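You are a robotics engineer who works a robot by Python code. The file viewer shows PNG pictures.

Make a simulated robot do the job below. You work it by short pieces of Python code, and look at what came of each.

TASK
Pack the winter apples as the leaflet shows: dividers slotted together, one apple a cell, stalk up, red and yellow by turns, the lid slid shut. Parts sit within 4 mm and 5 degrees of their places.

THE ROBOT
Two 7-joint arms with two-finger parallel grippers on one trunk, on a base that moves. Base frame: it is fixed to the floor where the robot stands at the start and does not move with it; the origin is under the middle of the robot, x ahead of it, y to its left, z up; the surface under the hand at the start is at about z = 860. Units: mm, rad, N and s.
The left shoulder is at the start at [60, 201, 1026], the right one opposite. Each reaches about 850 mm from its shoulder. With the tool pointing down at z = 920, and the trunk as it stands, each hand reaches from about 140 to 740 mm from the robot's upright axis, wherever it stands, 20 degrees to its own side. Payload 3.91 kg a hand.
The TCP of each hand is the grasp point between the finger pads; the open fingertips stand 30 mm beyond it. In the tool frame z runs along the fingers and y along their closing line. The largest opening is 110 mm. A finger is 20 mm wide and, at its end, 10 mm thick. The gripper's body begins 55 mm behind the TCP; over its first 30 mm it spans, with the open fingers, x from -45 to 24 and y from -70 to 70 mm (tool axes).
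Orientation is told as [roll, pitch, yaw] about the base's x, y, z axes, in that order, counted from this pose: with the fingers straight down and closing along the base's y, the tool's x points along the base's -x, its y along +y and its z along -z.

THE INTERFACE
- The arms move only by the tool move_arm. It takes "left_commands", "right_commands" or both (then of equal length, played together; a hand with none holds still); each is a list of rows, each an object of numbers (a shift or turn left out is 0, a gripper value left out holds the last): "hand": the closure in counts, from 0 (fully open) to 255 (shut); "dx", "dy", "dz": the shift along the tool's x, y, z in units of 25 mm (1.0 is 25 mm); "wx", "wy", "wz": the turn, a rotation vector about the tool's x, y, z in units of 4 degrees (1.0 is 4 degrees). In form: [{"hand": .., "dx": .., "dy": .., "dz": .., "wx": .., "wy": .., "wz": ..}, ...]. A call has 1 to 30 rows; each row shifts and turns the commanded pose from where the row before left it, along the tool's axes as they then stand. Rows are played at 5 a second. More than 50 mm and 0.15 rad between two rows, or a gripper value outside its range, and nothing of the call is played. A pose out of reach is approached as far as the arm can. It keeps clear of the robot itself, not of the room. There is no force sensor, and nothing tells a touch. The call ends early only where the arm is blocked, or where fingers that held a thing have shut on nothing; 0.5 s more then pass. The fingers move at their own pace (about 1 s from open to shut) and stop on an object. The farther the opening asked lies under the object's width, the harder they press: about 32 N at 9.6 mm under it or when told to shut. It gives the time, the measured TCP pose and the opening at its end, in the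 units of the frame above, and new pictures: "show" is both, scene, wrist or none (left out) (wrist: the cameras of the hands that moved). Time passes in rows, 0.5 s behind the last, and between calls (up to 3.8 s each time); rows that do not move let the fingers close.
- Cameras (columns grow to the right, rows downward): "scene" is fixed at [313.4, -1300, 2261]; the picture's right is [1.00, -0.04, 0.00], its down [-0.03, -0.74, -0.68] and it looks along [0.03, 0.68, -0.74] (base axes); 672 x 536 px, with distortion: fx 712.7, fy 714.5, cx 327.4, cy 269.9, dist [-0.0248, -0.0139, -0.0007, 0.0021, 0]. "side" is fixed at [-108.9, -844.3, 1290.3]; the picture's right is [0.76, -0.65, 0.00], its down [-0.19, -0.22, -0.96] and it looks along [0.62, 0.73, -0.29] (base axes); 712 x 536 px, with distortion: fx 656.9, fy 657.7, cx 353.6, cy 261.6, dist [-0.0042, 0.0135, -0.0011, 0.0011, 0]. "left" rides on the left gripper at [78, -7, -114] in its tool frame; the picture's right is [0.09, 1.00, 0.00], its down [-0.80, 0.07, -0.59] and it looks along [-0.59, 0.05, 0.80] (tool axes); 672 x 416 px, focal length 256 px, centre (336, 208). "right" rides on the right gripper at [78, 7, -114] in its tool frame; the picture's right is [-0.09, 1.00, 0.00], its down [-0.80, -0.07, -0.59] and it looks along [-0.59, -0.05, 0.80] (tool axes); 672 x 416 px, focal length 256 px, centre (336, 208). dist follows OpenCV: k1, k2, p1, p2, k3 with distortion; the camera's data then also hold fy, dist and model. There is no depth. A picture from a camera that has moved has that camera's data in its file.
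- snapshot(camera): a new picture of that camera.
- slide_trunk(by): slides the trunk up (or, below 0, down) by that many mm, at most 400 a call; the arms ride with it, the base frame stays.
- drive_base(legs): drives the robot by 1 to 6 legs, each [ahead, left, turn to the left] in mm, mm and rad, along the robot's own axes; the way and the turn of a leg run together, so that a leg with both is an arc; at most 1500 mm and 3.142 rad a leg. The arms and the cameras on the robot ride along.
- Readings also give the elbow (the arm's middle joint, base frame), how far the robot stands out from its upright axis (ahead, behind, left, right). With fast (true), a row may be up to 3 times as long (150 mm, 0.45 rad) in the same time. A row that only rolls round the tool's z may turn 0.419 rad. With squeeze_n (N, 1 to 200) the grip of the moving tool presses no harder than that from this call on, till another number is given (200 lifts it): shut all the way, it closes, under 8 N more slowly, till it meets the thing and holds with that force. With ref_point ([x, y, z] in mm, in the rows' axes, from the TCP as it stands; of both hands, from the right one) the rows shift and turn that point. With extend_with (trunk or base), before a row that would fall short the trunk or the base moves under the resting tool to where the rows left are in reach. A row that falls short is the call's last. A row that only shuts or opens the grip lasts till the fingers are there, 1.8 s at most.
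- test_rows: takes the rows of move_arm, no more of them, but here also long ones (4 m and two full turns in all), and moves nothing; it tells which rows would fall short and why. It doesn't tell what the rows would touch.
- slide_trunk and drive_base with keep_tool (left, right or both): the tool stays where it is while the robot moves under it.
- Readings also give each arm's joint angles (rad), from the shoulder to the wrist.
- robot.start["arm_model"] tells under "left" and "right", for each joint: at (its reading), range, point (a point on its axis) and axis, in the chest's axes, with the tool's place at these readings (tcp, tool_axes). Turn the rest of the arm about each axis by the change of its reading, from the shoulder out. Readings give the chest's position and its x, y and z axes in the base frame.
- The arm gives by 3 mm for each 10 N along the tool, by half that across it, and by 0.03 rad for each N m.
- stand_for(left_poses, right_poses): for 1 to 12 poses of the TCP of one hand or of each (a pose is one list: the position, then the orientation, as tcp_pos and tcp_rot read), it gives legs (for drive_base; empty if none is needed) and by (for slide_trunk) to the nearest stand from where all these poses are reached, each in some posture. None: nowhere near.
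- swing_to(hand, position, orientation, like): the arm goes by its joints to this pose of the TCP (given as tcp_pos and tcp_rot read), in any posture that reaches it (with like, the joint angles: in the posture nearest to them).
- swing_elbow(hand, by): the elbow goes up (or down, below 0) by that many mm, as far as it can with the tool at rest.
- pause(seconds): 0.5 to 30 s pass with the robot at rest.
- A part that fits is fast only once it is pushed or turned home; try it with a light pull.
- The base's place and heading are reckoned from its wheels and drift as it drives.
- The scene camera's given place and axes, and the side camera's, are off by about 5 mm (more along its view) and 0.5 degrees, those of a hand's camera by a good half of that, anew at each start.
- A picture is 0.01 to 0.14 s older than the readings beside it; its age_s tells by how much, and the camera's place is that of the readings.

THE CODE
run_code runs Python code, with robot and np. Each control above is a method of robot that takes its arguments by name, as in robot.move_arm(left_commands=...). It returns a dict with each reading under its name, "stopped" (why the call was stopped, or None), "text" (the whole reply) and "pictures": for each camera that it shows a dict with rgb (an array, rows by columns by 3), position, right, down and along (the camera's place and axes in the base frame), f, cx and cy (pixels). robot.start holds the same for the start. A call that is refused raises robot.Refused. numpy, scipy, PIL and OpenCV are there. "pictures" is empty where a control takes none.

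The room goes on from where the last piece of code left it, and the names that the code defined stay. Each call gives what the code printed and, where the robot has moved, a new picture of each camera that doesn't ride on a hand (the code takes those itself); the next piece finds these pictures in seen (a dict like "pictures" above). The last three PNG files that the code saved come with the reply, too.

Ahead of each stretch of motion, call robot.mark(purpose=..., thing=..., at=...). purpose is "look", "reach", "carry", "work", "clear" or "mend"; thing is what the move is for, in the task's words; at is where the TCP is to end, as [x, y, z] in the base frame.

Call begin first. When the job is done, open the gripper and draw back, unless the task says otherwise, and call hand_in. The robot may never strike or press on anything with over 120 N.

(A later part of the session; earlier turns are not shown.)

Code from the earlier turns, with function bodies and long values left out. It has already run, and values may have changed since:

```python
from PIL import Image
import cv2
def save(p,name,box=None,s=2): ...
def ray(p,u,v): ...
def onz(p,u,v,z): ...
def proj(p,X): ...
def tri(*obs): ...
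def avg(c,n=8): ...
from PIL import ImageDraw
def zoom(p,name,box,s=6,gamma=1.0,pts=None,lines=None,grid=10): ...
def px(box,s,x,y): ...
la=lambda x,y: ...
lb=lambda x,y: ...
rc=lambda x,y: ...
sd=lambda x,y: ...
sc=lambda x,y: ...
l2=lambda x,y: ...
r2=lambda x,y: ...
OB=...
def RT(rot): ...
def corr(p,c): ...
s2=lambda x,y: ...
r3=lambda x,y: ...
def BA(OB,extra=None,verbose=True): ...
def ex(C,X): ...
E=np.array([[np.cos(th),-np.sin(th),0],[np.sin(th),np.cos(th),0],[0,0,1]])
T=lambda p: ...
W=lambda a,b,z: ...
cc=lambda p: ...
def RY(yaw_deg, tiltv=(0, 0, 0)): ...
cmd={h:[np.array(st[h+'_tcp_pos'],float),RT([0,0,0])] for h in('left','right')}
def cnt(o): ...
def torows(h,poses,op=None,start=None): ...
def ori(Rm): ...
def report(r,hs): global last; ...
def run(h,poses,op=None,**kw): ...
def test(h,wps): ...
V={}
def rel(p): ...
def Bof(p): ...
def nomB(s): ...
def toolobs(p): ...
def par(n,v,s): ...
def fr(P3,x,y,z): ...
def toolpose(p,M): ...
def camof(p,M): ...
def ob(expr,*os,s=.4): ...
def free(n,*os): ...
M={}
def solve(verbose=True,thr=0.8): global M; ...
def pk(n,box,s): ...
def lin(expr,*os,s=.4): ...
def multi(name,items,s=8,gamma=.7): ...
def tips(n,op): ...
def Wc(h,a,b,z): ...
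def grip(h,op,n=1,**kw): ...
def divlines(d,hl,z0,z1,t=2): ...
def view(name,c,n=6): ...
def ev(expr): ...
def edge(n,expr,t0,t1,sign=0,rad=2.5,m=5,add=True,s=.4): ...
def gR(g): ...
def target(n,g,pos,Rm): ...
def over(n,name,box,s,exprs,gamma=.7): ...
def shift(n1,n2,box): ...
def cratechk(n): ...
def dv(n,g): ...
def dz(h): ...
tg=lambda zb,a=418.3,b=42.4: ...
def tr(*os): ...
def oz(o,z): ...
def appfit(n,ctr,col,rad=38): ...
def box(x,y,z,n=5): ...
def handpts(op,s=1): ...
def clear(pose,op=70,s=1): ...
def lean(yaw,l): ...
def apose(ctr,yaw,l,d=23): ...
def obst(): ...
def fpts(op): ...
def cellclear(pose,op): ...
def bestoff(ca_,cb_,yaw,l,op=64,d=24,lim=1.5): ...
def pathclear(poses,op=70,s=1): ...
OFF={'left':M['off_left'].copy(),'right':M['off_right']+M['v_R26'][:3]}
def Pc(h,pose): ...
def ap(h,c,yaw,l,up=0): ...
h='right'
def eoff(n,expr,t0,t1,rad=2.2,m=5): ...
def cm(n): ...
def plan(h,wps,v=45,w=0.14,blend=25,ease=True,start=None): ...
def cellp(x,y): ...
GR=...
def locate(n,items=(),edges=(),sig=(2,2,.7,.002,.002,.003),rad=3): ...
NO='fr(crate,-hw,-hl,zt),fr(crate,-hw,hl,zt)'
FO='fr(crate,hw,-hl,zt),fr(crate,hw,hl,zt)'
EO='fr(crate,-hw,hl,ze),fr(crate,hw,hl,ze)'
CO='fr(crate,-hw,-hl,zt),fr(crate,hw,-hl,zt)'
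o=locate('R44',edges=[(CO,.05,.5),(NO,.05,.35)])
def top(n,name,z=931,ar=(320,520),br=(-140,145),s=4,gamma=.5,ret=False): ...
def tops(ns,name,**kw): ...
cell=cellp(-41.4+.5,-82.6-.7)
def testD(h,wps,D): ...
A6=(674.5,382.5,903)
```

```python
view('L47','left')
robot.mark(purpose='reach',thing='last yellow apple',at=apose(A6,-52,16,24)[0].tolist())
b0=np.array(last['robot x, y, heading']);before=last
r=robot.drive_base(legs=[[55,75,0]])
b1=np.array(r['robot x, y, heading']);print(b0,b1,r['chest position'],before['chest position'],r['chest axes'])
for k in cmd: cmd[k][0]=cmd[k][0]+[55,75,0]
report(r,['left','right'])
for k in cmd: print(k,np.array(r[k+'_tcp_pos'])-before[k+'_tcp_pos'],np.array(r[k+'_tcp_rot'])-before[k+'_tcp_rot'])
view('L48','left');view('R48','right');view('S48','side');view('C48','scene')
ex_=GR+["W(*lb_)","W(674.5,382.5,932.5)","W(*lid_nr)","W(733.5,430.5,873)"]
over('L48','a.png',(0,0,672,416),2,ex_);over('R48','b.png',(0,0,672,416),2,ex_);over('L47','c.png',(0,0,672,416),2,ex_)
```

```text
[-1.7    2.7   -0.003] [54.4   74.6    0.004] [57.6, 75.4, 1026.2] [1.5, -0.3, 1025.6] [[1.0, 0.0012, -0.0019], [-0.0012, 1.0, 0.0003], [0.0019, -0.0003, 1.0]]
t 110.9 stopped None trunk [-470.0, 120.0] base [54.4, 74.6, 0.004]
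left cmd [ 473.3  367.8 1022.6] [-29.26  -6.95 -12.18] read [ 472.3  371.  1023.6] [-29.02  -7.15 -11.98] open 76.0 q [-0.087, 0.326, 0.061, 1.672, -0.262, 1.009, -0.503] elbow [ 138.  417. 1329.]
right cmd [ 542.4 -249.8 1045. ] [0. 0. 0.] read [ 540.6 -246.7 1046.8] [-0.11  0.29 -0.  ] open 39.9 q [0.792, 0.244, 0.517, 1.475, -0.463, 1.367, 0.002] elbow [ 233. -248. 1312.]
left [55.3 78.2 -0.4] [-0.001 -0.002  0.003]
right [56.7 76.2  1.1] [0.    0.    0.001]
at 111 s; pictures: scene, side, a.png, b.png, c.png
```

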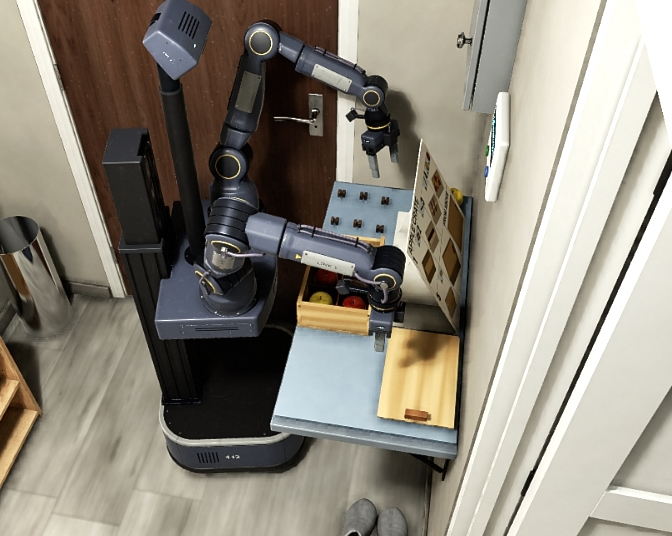

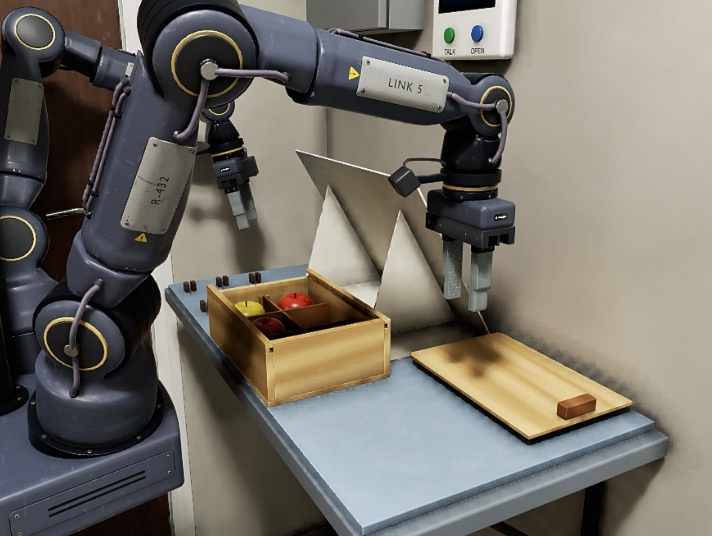

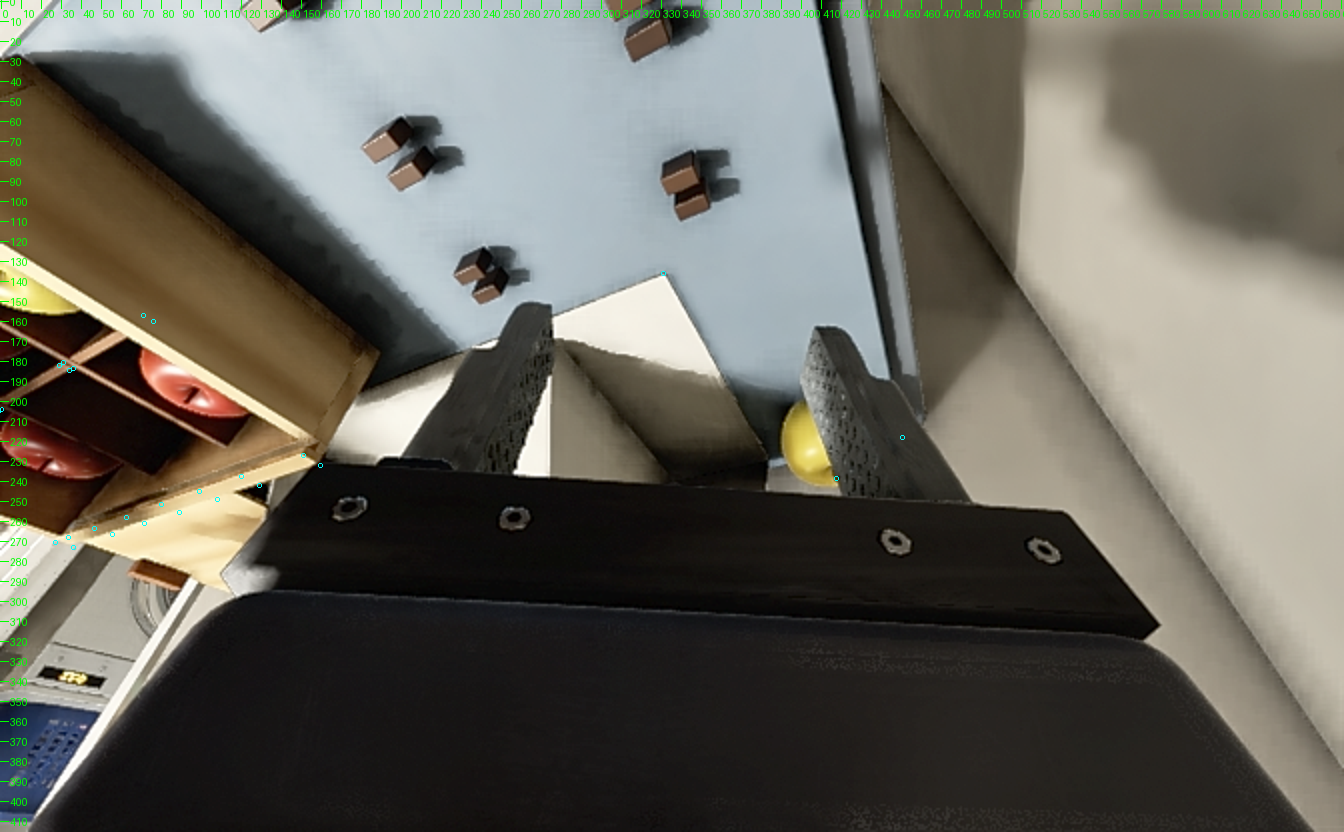

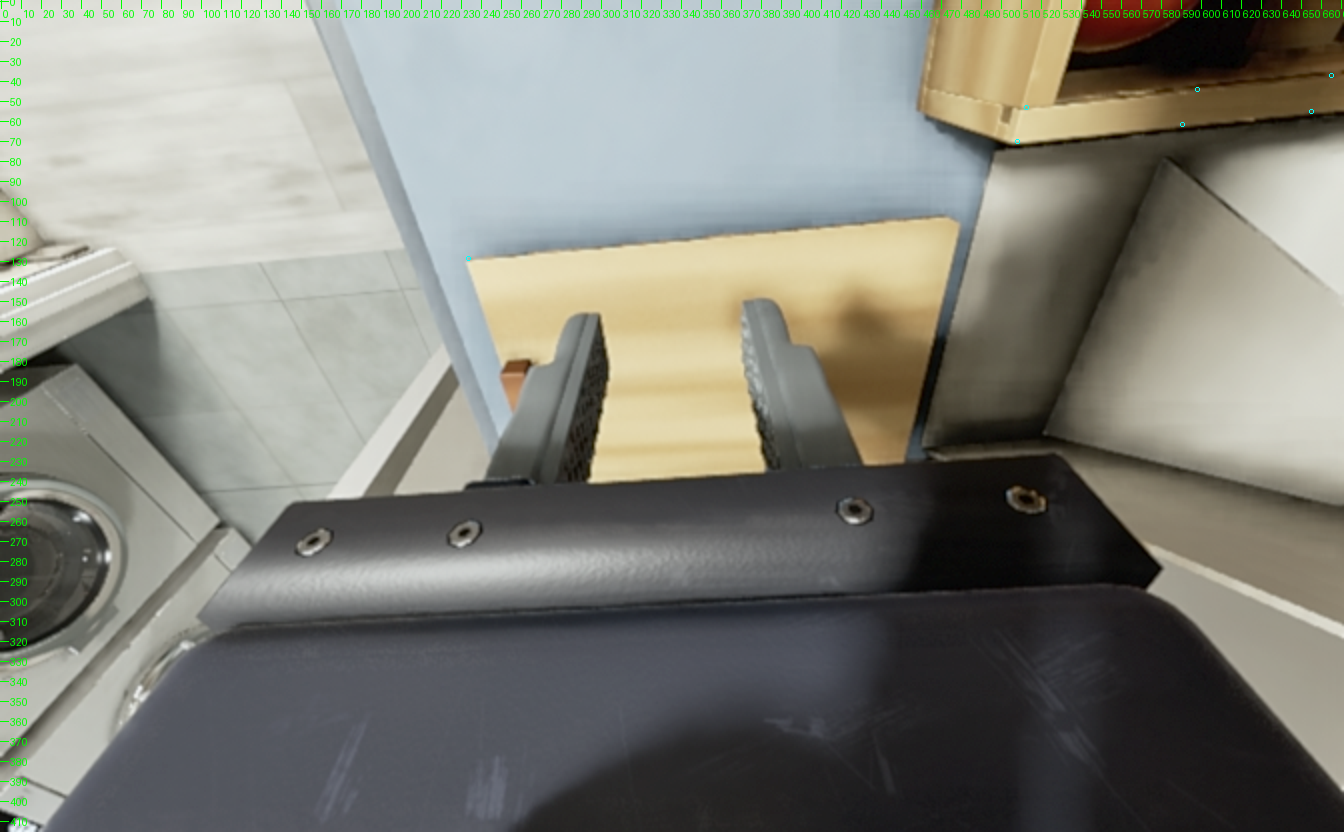

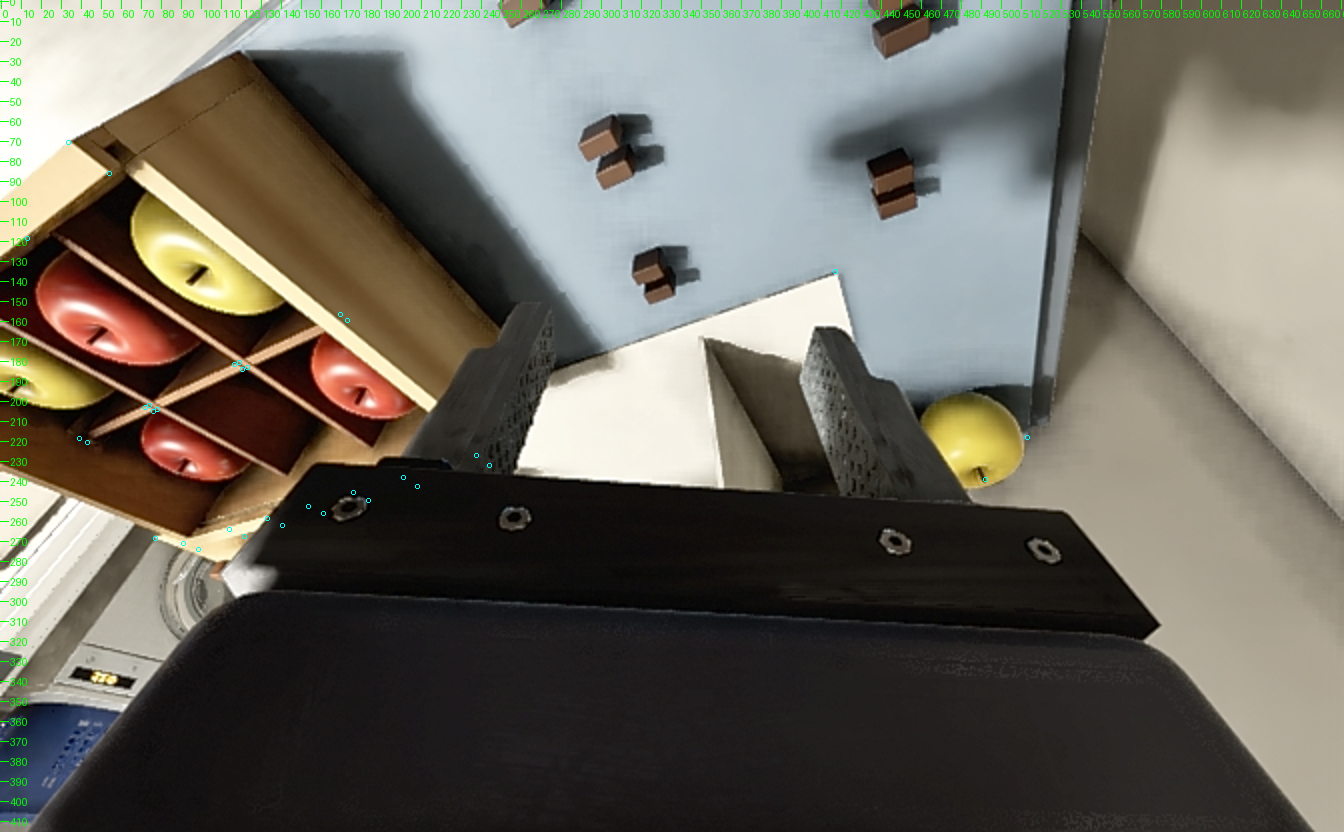

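```python
h='left';OFF['left']=M['off_left']+W(0,.5,0)
path=plan(h,[Pc(h,apose((545,405,985),-52,16,24)),Pc(h,apose(A6,-52,16,24+55))],v=34,blend=16);print(len(path),pathclear(path,76))
r=run(h,path)
p=view('L49',h);view('S49','side');view('C49','scene');rel(p)
print(appfit('L49',A6,'y'))
over('L49','a.png',(0,0,672,416),2,ex_);over('C49','b.png',(330,40,520,260),4,ex_)
```

```text
9 {'leaf': 22, 'back': 24, 'left': 45}
t 113.0 stopped None trunk [-470.0, 120.0] base [54.3, 74.6, 0.004]
left cmd [662.  398.9 978.3] [-50.9  -12.54 -10.01] read [659.9 402.3 979.5] [-50.8  -12.74  -9.56] open 76.0 q [-0.007, 0.991, 0.136, 0.695, -0.22, 1.356, -1.035] elbow [ 314.  419. 1200.]
cam in cmd [  80.    -4.9 -114.4] [0.0913 0.9958 0.0079] [-0.5905  0.0477  0.8056]
(array([675. , 382.8,  30.3]), 0.47)
at 113 s; pictures: scene, side, a.png, b.png
```

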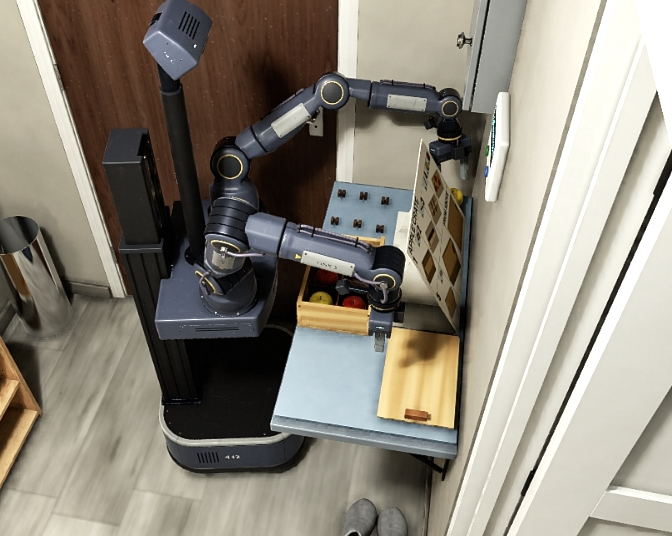

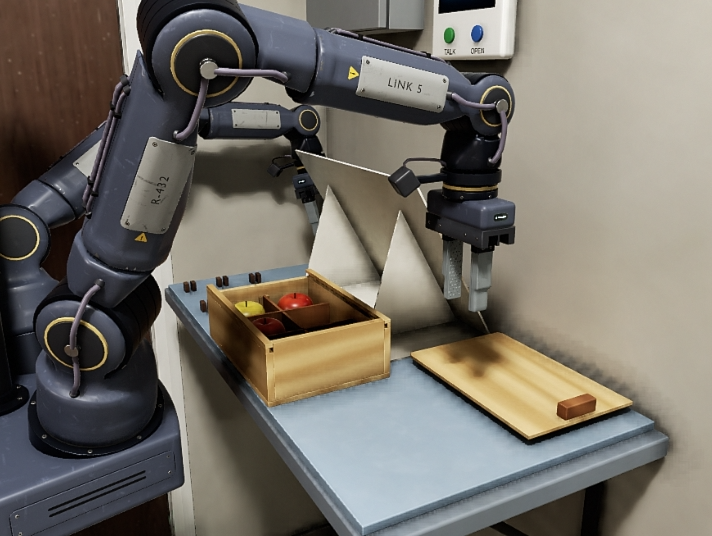

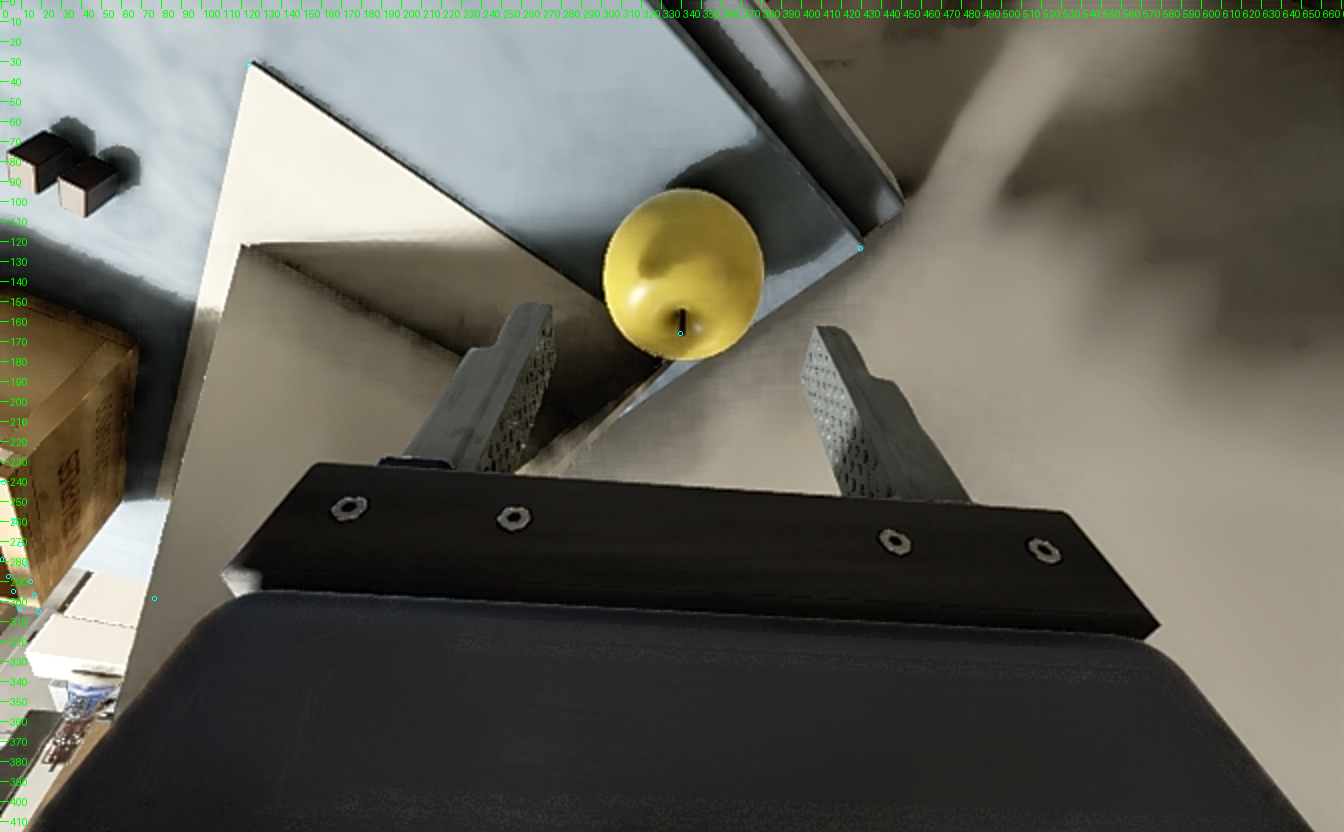

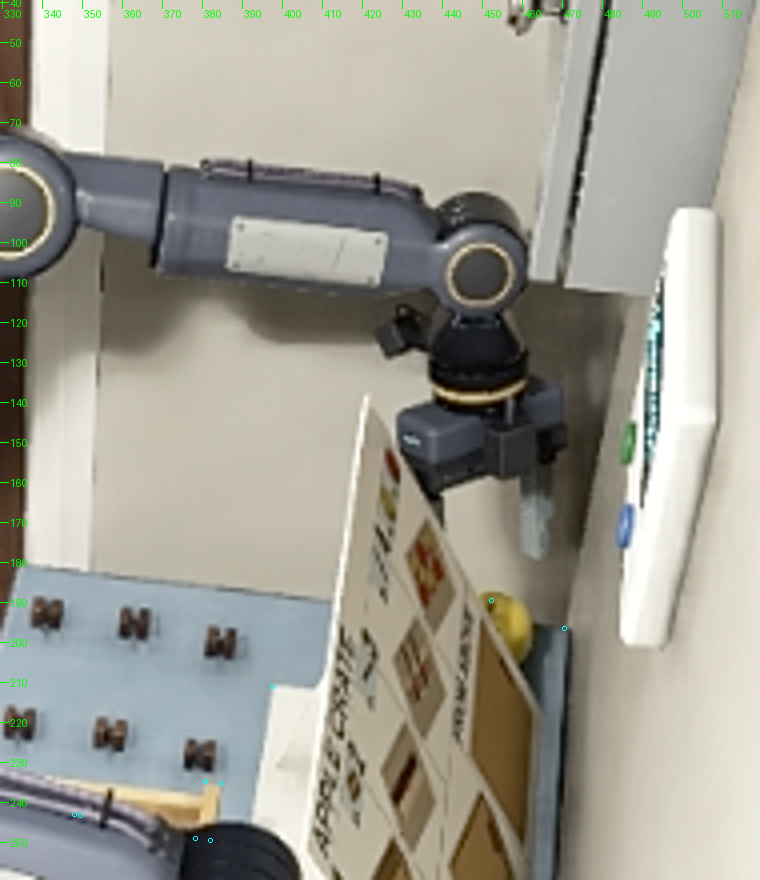

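```python
A6=(675,382.9,903);OFF['left']=M['off_left'].copy()
r=run(h,plan(h,[ap(h,A6,-52,16)],v=22))
view('L50',h,3)
grip(h,0)
view('L51',h,3)
OFF['left']=M['off_left']+W(-.5,.3,0)
cell=cellp(41.4+.3,-2)
robot.mark(purpose='carry',thing='last yellow apple',at=apose(cell,-45,16,24)[0].tolist())
path=plan(h,[Pc(h,apose(A6,-52,16,24+45)),ap(h,(560,405,975),-52,16),ap(h,(470,385,1005),-48,16),ap(h,(455,150,1012),-45,16),ap(h,cell,-45,16,96),ap(h,cell,-45,16,64)],v=36,blend=16);print(len(path),pathclear(path,58))
if last['left_opening']>50 and pathclear(path,58)['leaf']>15:
    r=run(h,path)
p=view('L52',h);view('S52','side');rel(p)
o=locate('L52',edges=[(FO,.5,.8),(CO,.25,.5),(NO,.1,.3)])
multi('a.png',[(camof(V[n],M),(230,50,450,250),[W(*A6[:2],932)]) for n in('L50','L51')],2.2)
over('L52','b.png',(50,0,672,260),2.4,GR,.55)
top('L52','c.png',s=3.4)
```

```text
t 114.5 stopped None trunk [-470.0, 120.0] base [54.3, 74.6, 0.004]
left cmd [671.9 387.8 925.4] [-50.9  -12.54 -10.01] read [670.4 390.5 925.9] [-50.78 -12.66  -9.66] open 76.0 q [0.003, 1.063, 0.131, 0.735, -0.225, 1.244, -1.031] elbow [ 330.  415. 1178.]
t 116.1 stopped None trunk [-470.0, 120.0] base [54.3, 74.6, 0.004]
left cmd [671.9 387.8 925.4] [-50.9  -12.54 -10.01] read [670.2 390.3 925.9] [-50.78 -12.62  -9.62] open 58.6 q [0.002, 1.061, 0.129, 0.737, -0.227, 1.244, -1.03] elbow [ 329.  419. 1179.]
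21 {'leaf': 21, 'back': 16, 'left': 45}
t 120.9 stopped None trunk [-470.0, 120.0] base [54.3, 74.6, 0.004]
left cmd [455.8   4.4 997.9] [-43.87 -11.24 -11.46] read [455.8   5.6 999.4] [-43.72 -11.6  -11.25] open 58.6 q [-0.737, 0.747, 0.213, 1.525, -0.41, 0.915, 0.124] elbow [ 231.  273. 1311.]
cam in cmd [  78.8   -5.7 -115.6] [0.091  0.9958 0.0079] [-0.5941  0.0479  0.803 ]
L52 offset [-1.43 -2.09  1.35] [-0.07  0.01  0.01] res [-1.6  0.4  0.1  0.3 -0.2  0.1  0.1  0.   0.  -0.1]
at 121 s; pictures: scene, side, a.png, b.png, c.png
```

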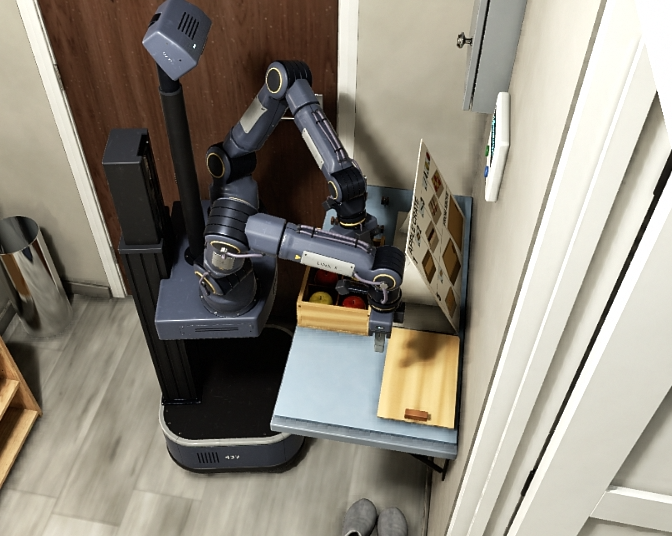

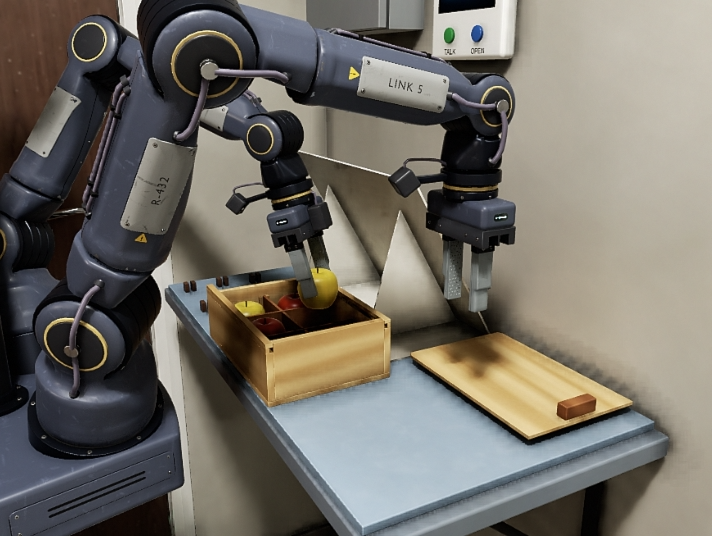

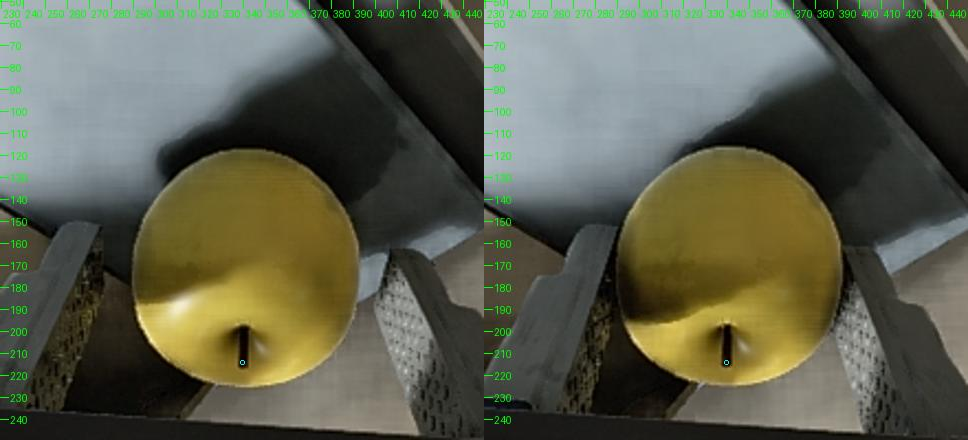

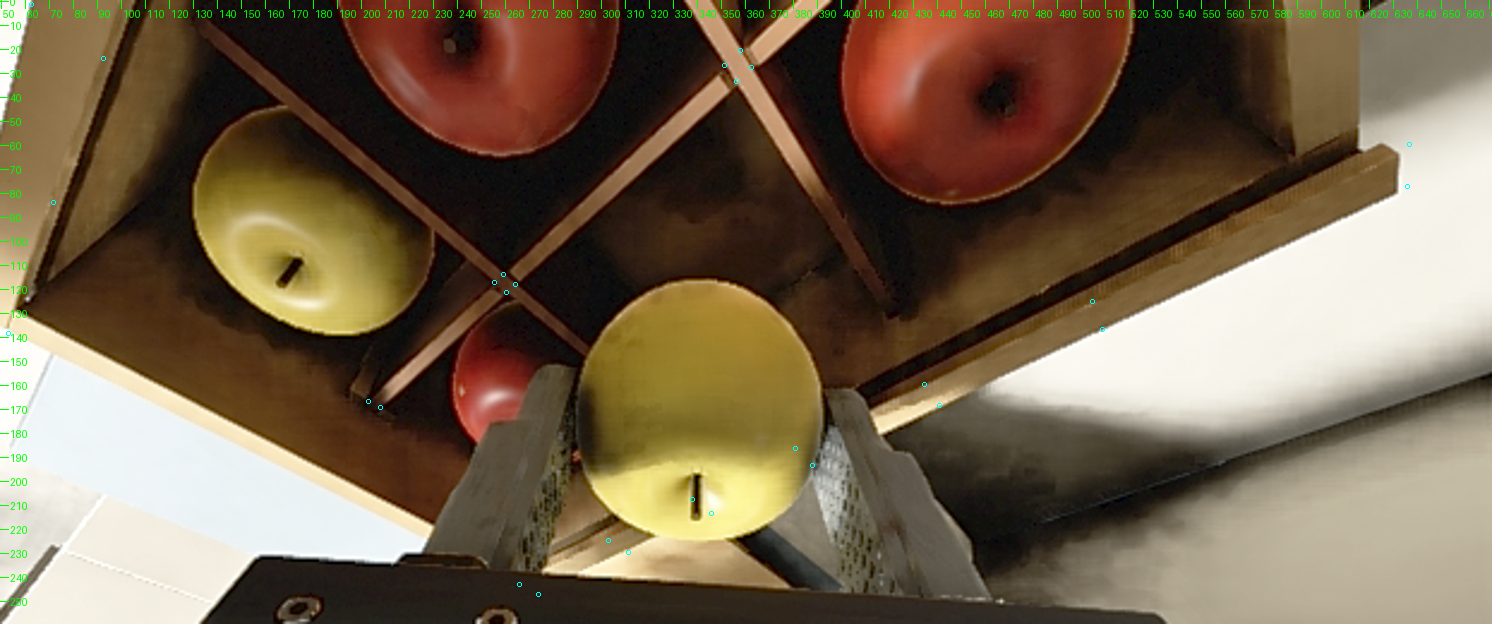

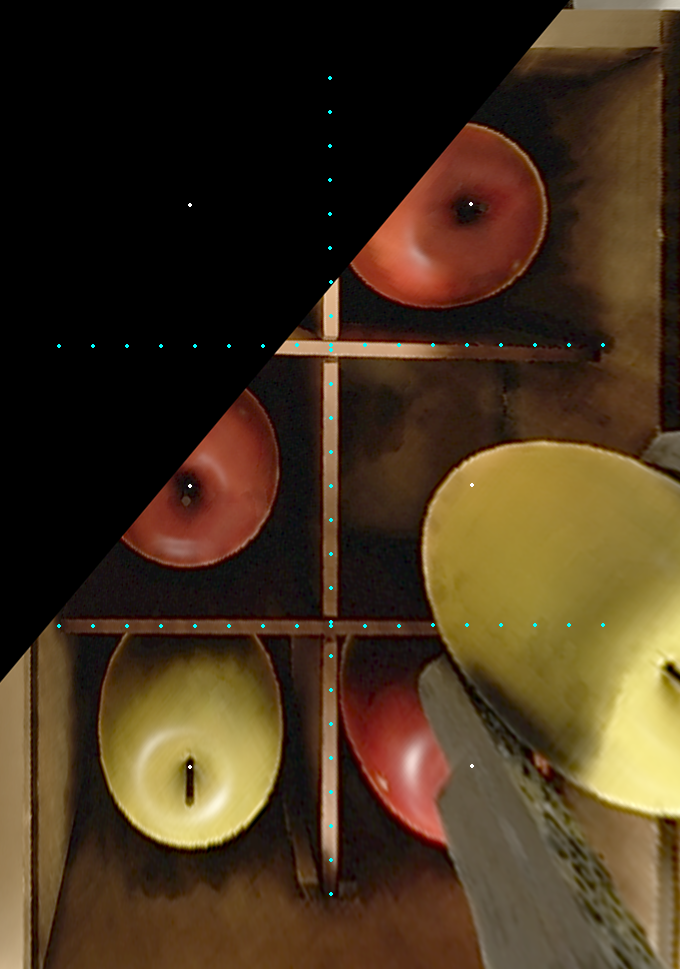

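```python
q=pk('L52',(50,0),2.4);M.pop('v_L52')
o=locate('L52',items=[('fr(crate,hw,hl,zt)',q(1398,193)),('fr(crate,hw-lip,hl,zt)',q(1399,152))],edges=[(FO,.65,.95),(CO,.1,.5),(NO,.05,.2),(EO,.75,.88)],rad=3.5,sig=(3,3,1.5,.003,.003,.004))
OFF['left']=o;print(T(o))
cell=cellp(41.9,-2.0)
r=run(h,plan(h,[ap(h,cell,-45,16,57),ap(h,cell,-45,16,.4)],v=10,blend=0))
view('L53',h,3);print('dz',dz(h))
tops(['L52','L53'],'a.png',s=3.4,br=(-100,100))
```

```text
L52 offset [-1.62 -0.97  1.72] [-0.17  0.04  0.25] res [-0.2  0.1  0.4 -0.1  0.3 -0.1 -0.1  0.1  0.1 -0.3 -0.1  0.2  0.1 -0.  -0.1 -0.2 -0.   0.1 -0.2]
[-1.62251288 -0.96582059  1.72222887]
t 123.1 stopped None trunk [-470.0, 120.0] base [54.3, 74.6, 0.004]
left cmd [456.1   5.9 933.2] [-43.87 -11.24 -11.46] read [456.9   8.  934.8] [-43.72 -11.6  -11.25] open 58.6 q [-0.724, 0.833, 0.168, 1.611, -0.456, 0.74, 0.154] elbow [ 252.  261. 1297.]
dz 1.5519481631811232
at 123 s; pictures: scene, side, a.png
```

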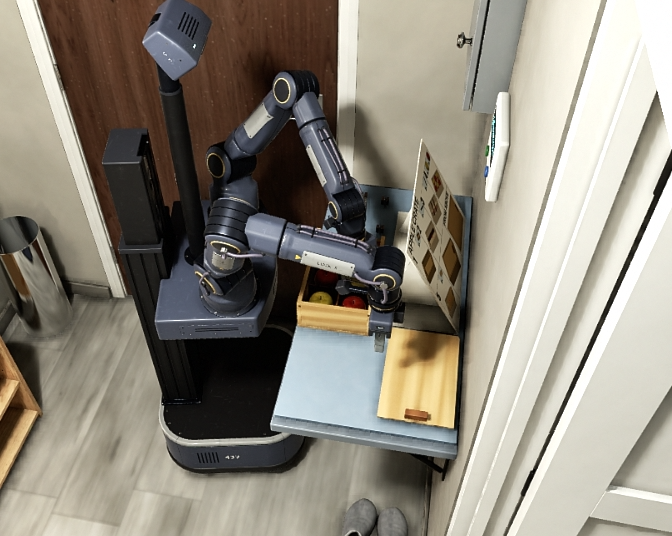

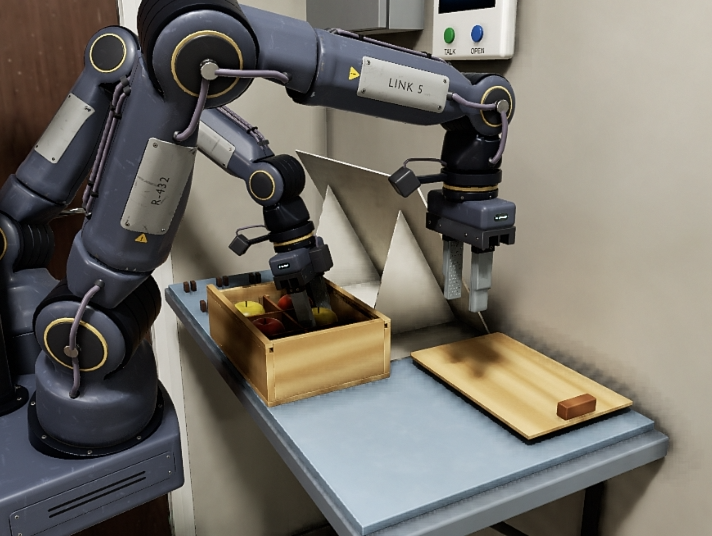

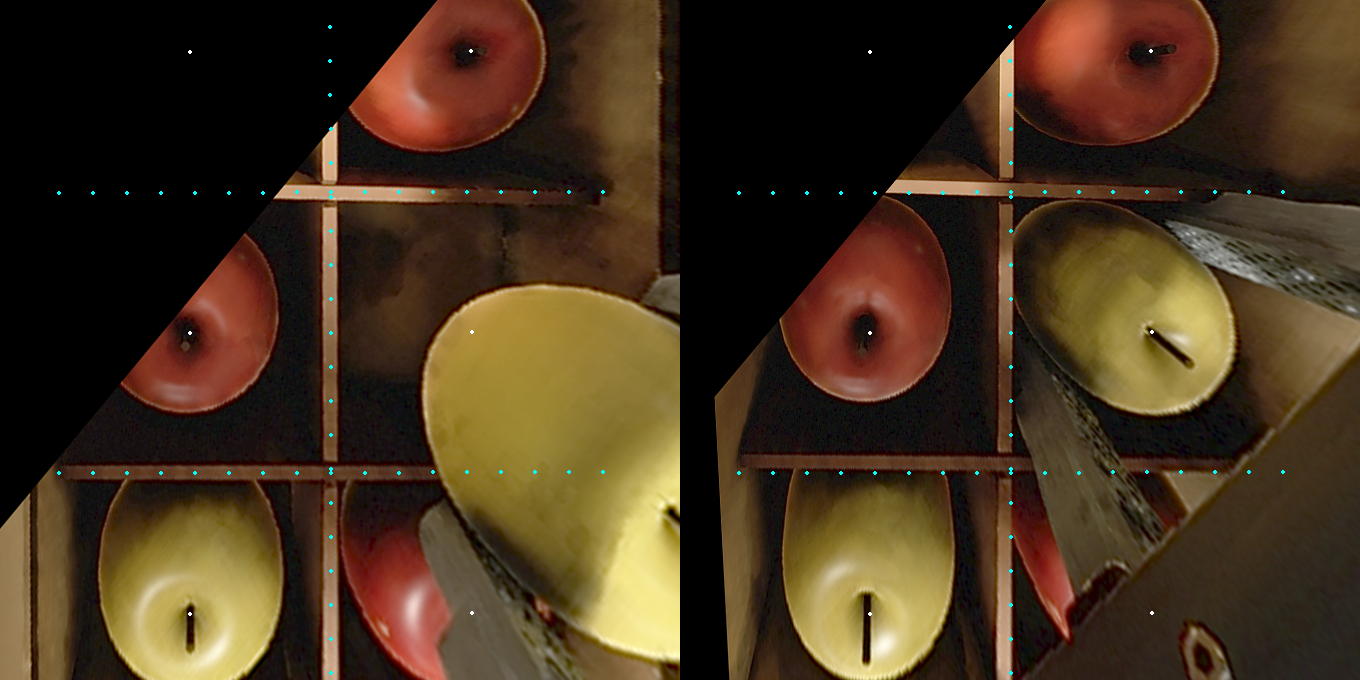

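```python
park=(W(255,290,1092),lean(-45,16))
test(h,[ap(h,cell,-45,16,85),park])
robot.mark(purpose='clear',thing='last yellow apple',at=park[0].tolist())
grip(h,62.2)
view('L54',h,3)
path=plan(h,[(*ap(h,cell,-45,16,35),12),ap(h,cell,-45,16,88),park],v=36,blend=16)
r=run(h,path,op={7:110})
view('L55',h);view('S55','side');view('C55','scene');print(cm('S55'),cm('C55'))
o=locate('L55',edges=[(FO,.3,.9),(CO,.1,.6),(NO,.2,.9),(EO,.2,.8)],rad=2.5,sig=(3,3,1.5,.003,.003,.004))
over('L55','a.png',(130,40,430,250),4.5,GR,.7)
tops(['L54','L55'],'b.png',s=3.4)
```

```text
every row is in reach
t 123.8 stopped None trunk [-470.0, 120.0] base [54.3, 74.6, 0.004]
left cmd [456.1   5.9 933.2] [-43.87 -11.24 -11.46] read [457.2   8.3 934.9] [-43.71 -11.59 -11.01] open 62.5 q [-0.723, 0.833, 0.169, 1.609, -0.456, 0.742, 0.152] elbow [ 252.  261. 1297.]
t 128.6 stopped None trunk [-470.0, 120.0] base [54.3, 74.6, 0.004]
left cmd [ 255.  290. 1092.] [-43.87 -11.24 -11.46] read [ 254.7  292.6 1092.3] [-43.74 -11.49 -11.44] open 109.6 q [-0.403, -0.353, 0.066, 2.14, -0.147, 1.271, -0.525] elbow [ -86.  421. 1307.]
[-0.2   0.2  -0.65 -0.3  -0.1 ] [-1.1   1.1   0.3   0.31]
L55 offset [ 2.01 -2.11  0.66] [ 0.06 -0.07 -0.11] res [-1.4  3.1  1.1 -1.1  1.5  2.3 -1.6 -0.6 -0.3  1.1 -0.3 -0.4 -0.2 -0.2 -0.1 -0.  -0.   0.1]
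at 129 s; pictures: scene, side, a.png, b.png
```

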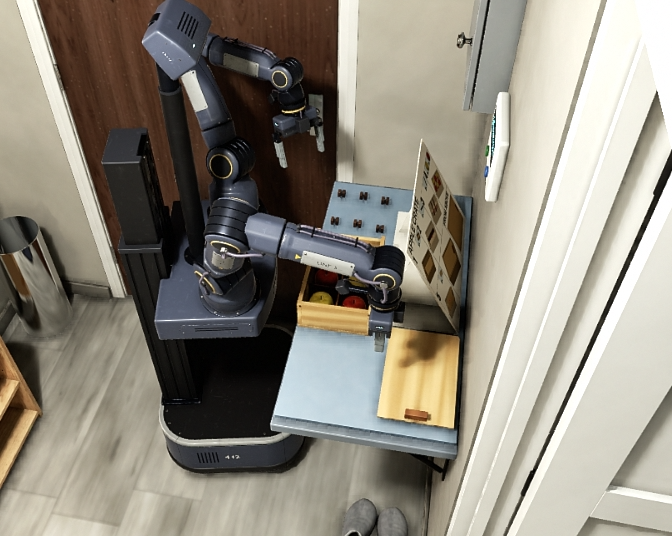

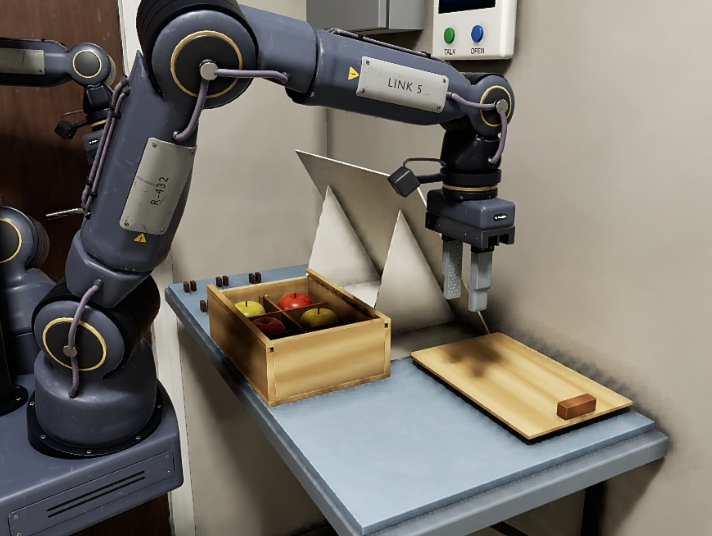

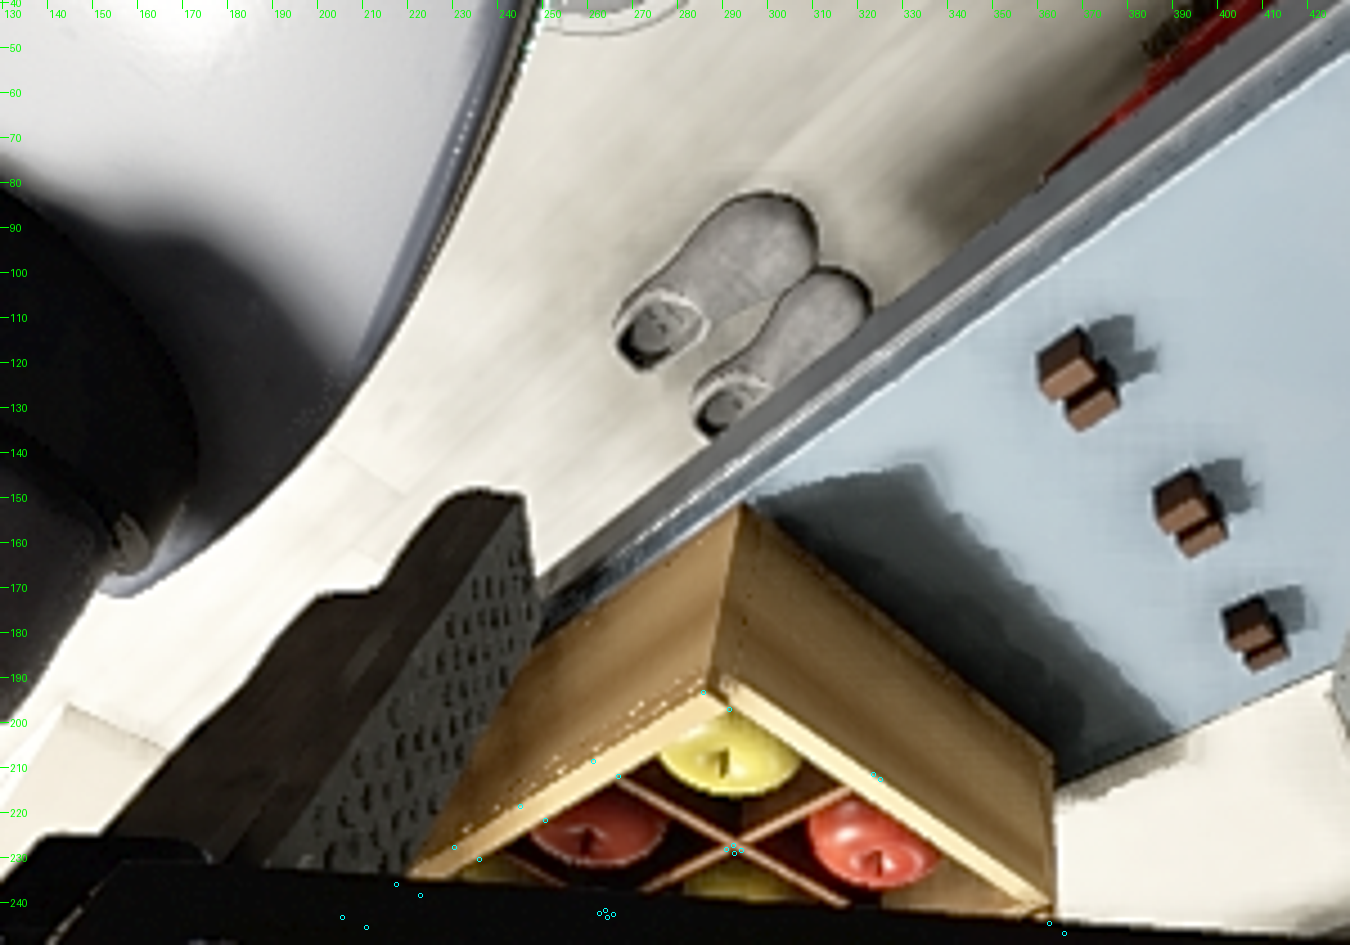

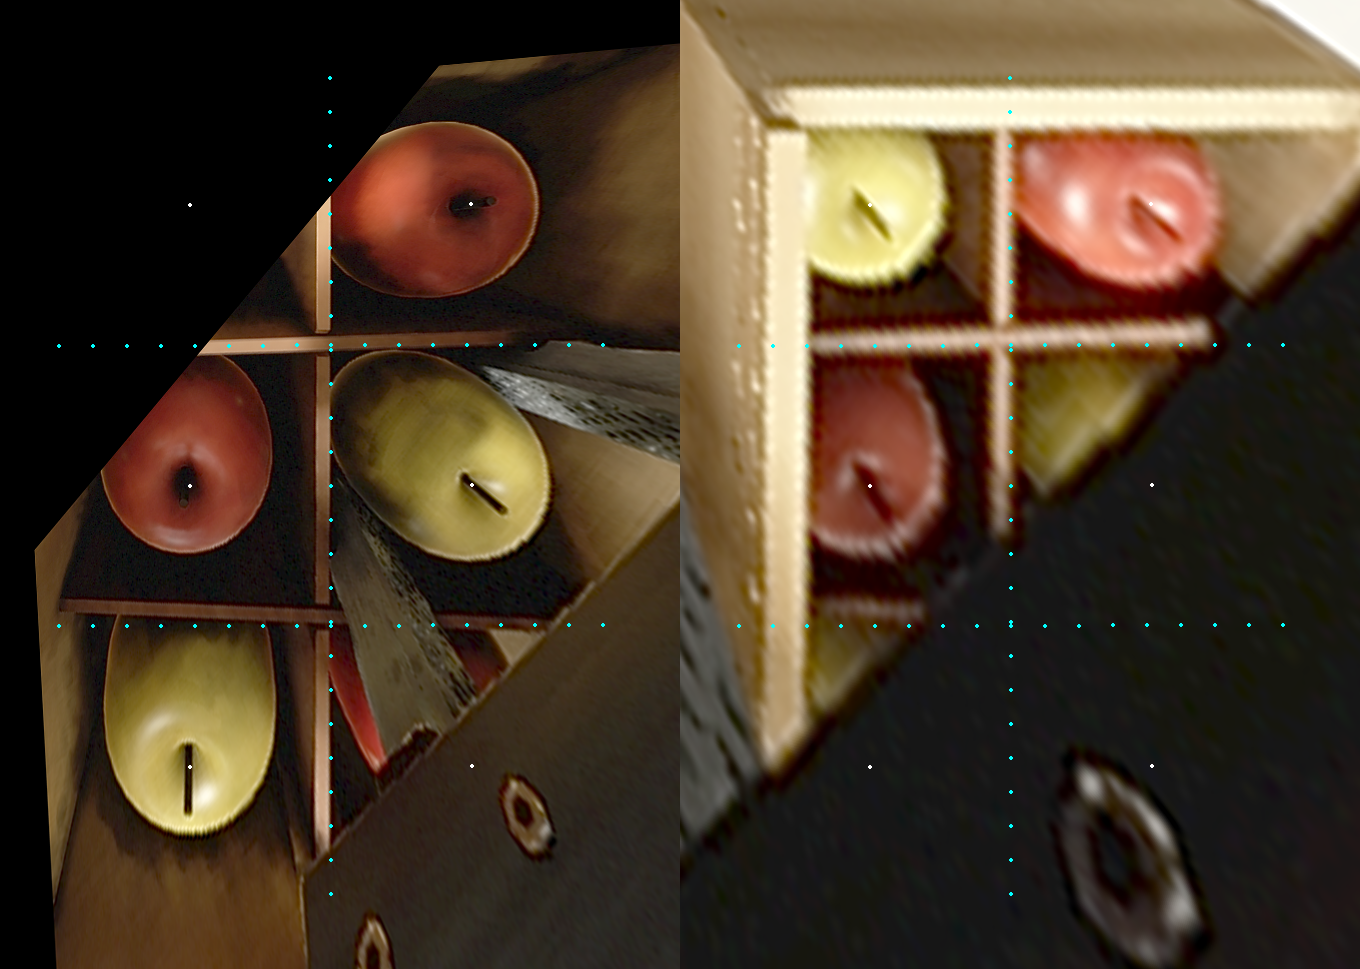

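```python
h='right'
print(tr(*OB['h_nr']),tr(*OB['h_fl']),tr(*OB['h_fr']),tr(*OB['h_nl']),M['lid_nr'],M['lid_fr'])
OFF['right']=W(-1.7,.5,.7)
robot.mark(purpose='reach',thing='lid',at=W(638,-349,921).tolist())
r=run(h,plan(h,[Pc(h,(W(638,-349,975),RY(0)))],v=38))
view('R56',h);view('S56','side');view('C56','scene');view('L56','left');print(cm('S56'),cm('C56'))
over('R56','a.png',(280,0,672,330),3.6,["W(*lid_nr)","W(*lid_fr)"],1)
tops(['C56'],'b.png',s=3.4,gamma=.8)
zoom(V['R26'],'c.png',(420,55,640,165),6.5,1)
```

```text
(array([ 613.8, -357.4,  906.4]), [0.2, 0.2]) (array([ 663.6, -341.9,  905.2]), [0.5, 0.5]) (array([ 662. , -357.3,  906.7]), [0.0, 0.0]) (array([ 614.1, -341.8,  905.3]), [0.9, 0.9]) [ 553.45567199 -361.69097157  887.46799107] [ 723.31390432 -362.27003756  889.03637216]
t 130.3 stopped None trunk [-470.0, 120.0] base [54.3, 74.6, 0.004]
right cmd [ 639.7 -349.5  974.3] [0. 0. 0.] read [ 636.8 -346.   974.1] [-0.11  0.4  -0.  ] open 39.9 q [0.78, 0.654, 0.422, 0.969, -0.569, 1.417, -0.19] elbow [ 330. -290. 1228.]
[-0.2  0.2 -0.6 -2.  -0.2] [0.3  0.4  0.3  0.51]
at 130 s; pictures: scene, side, a.png, b.png, c.png
```

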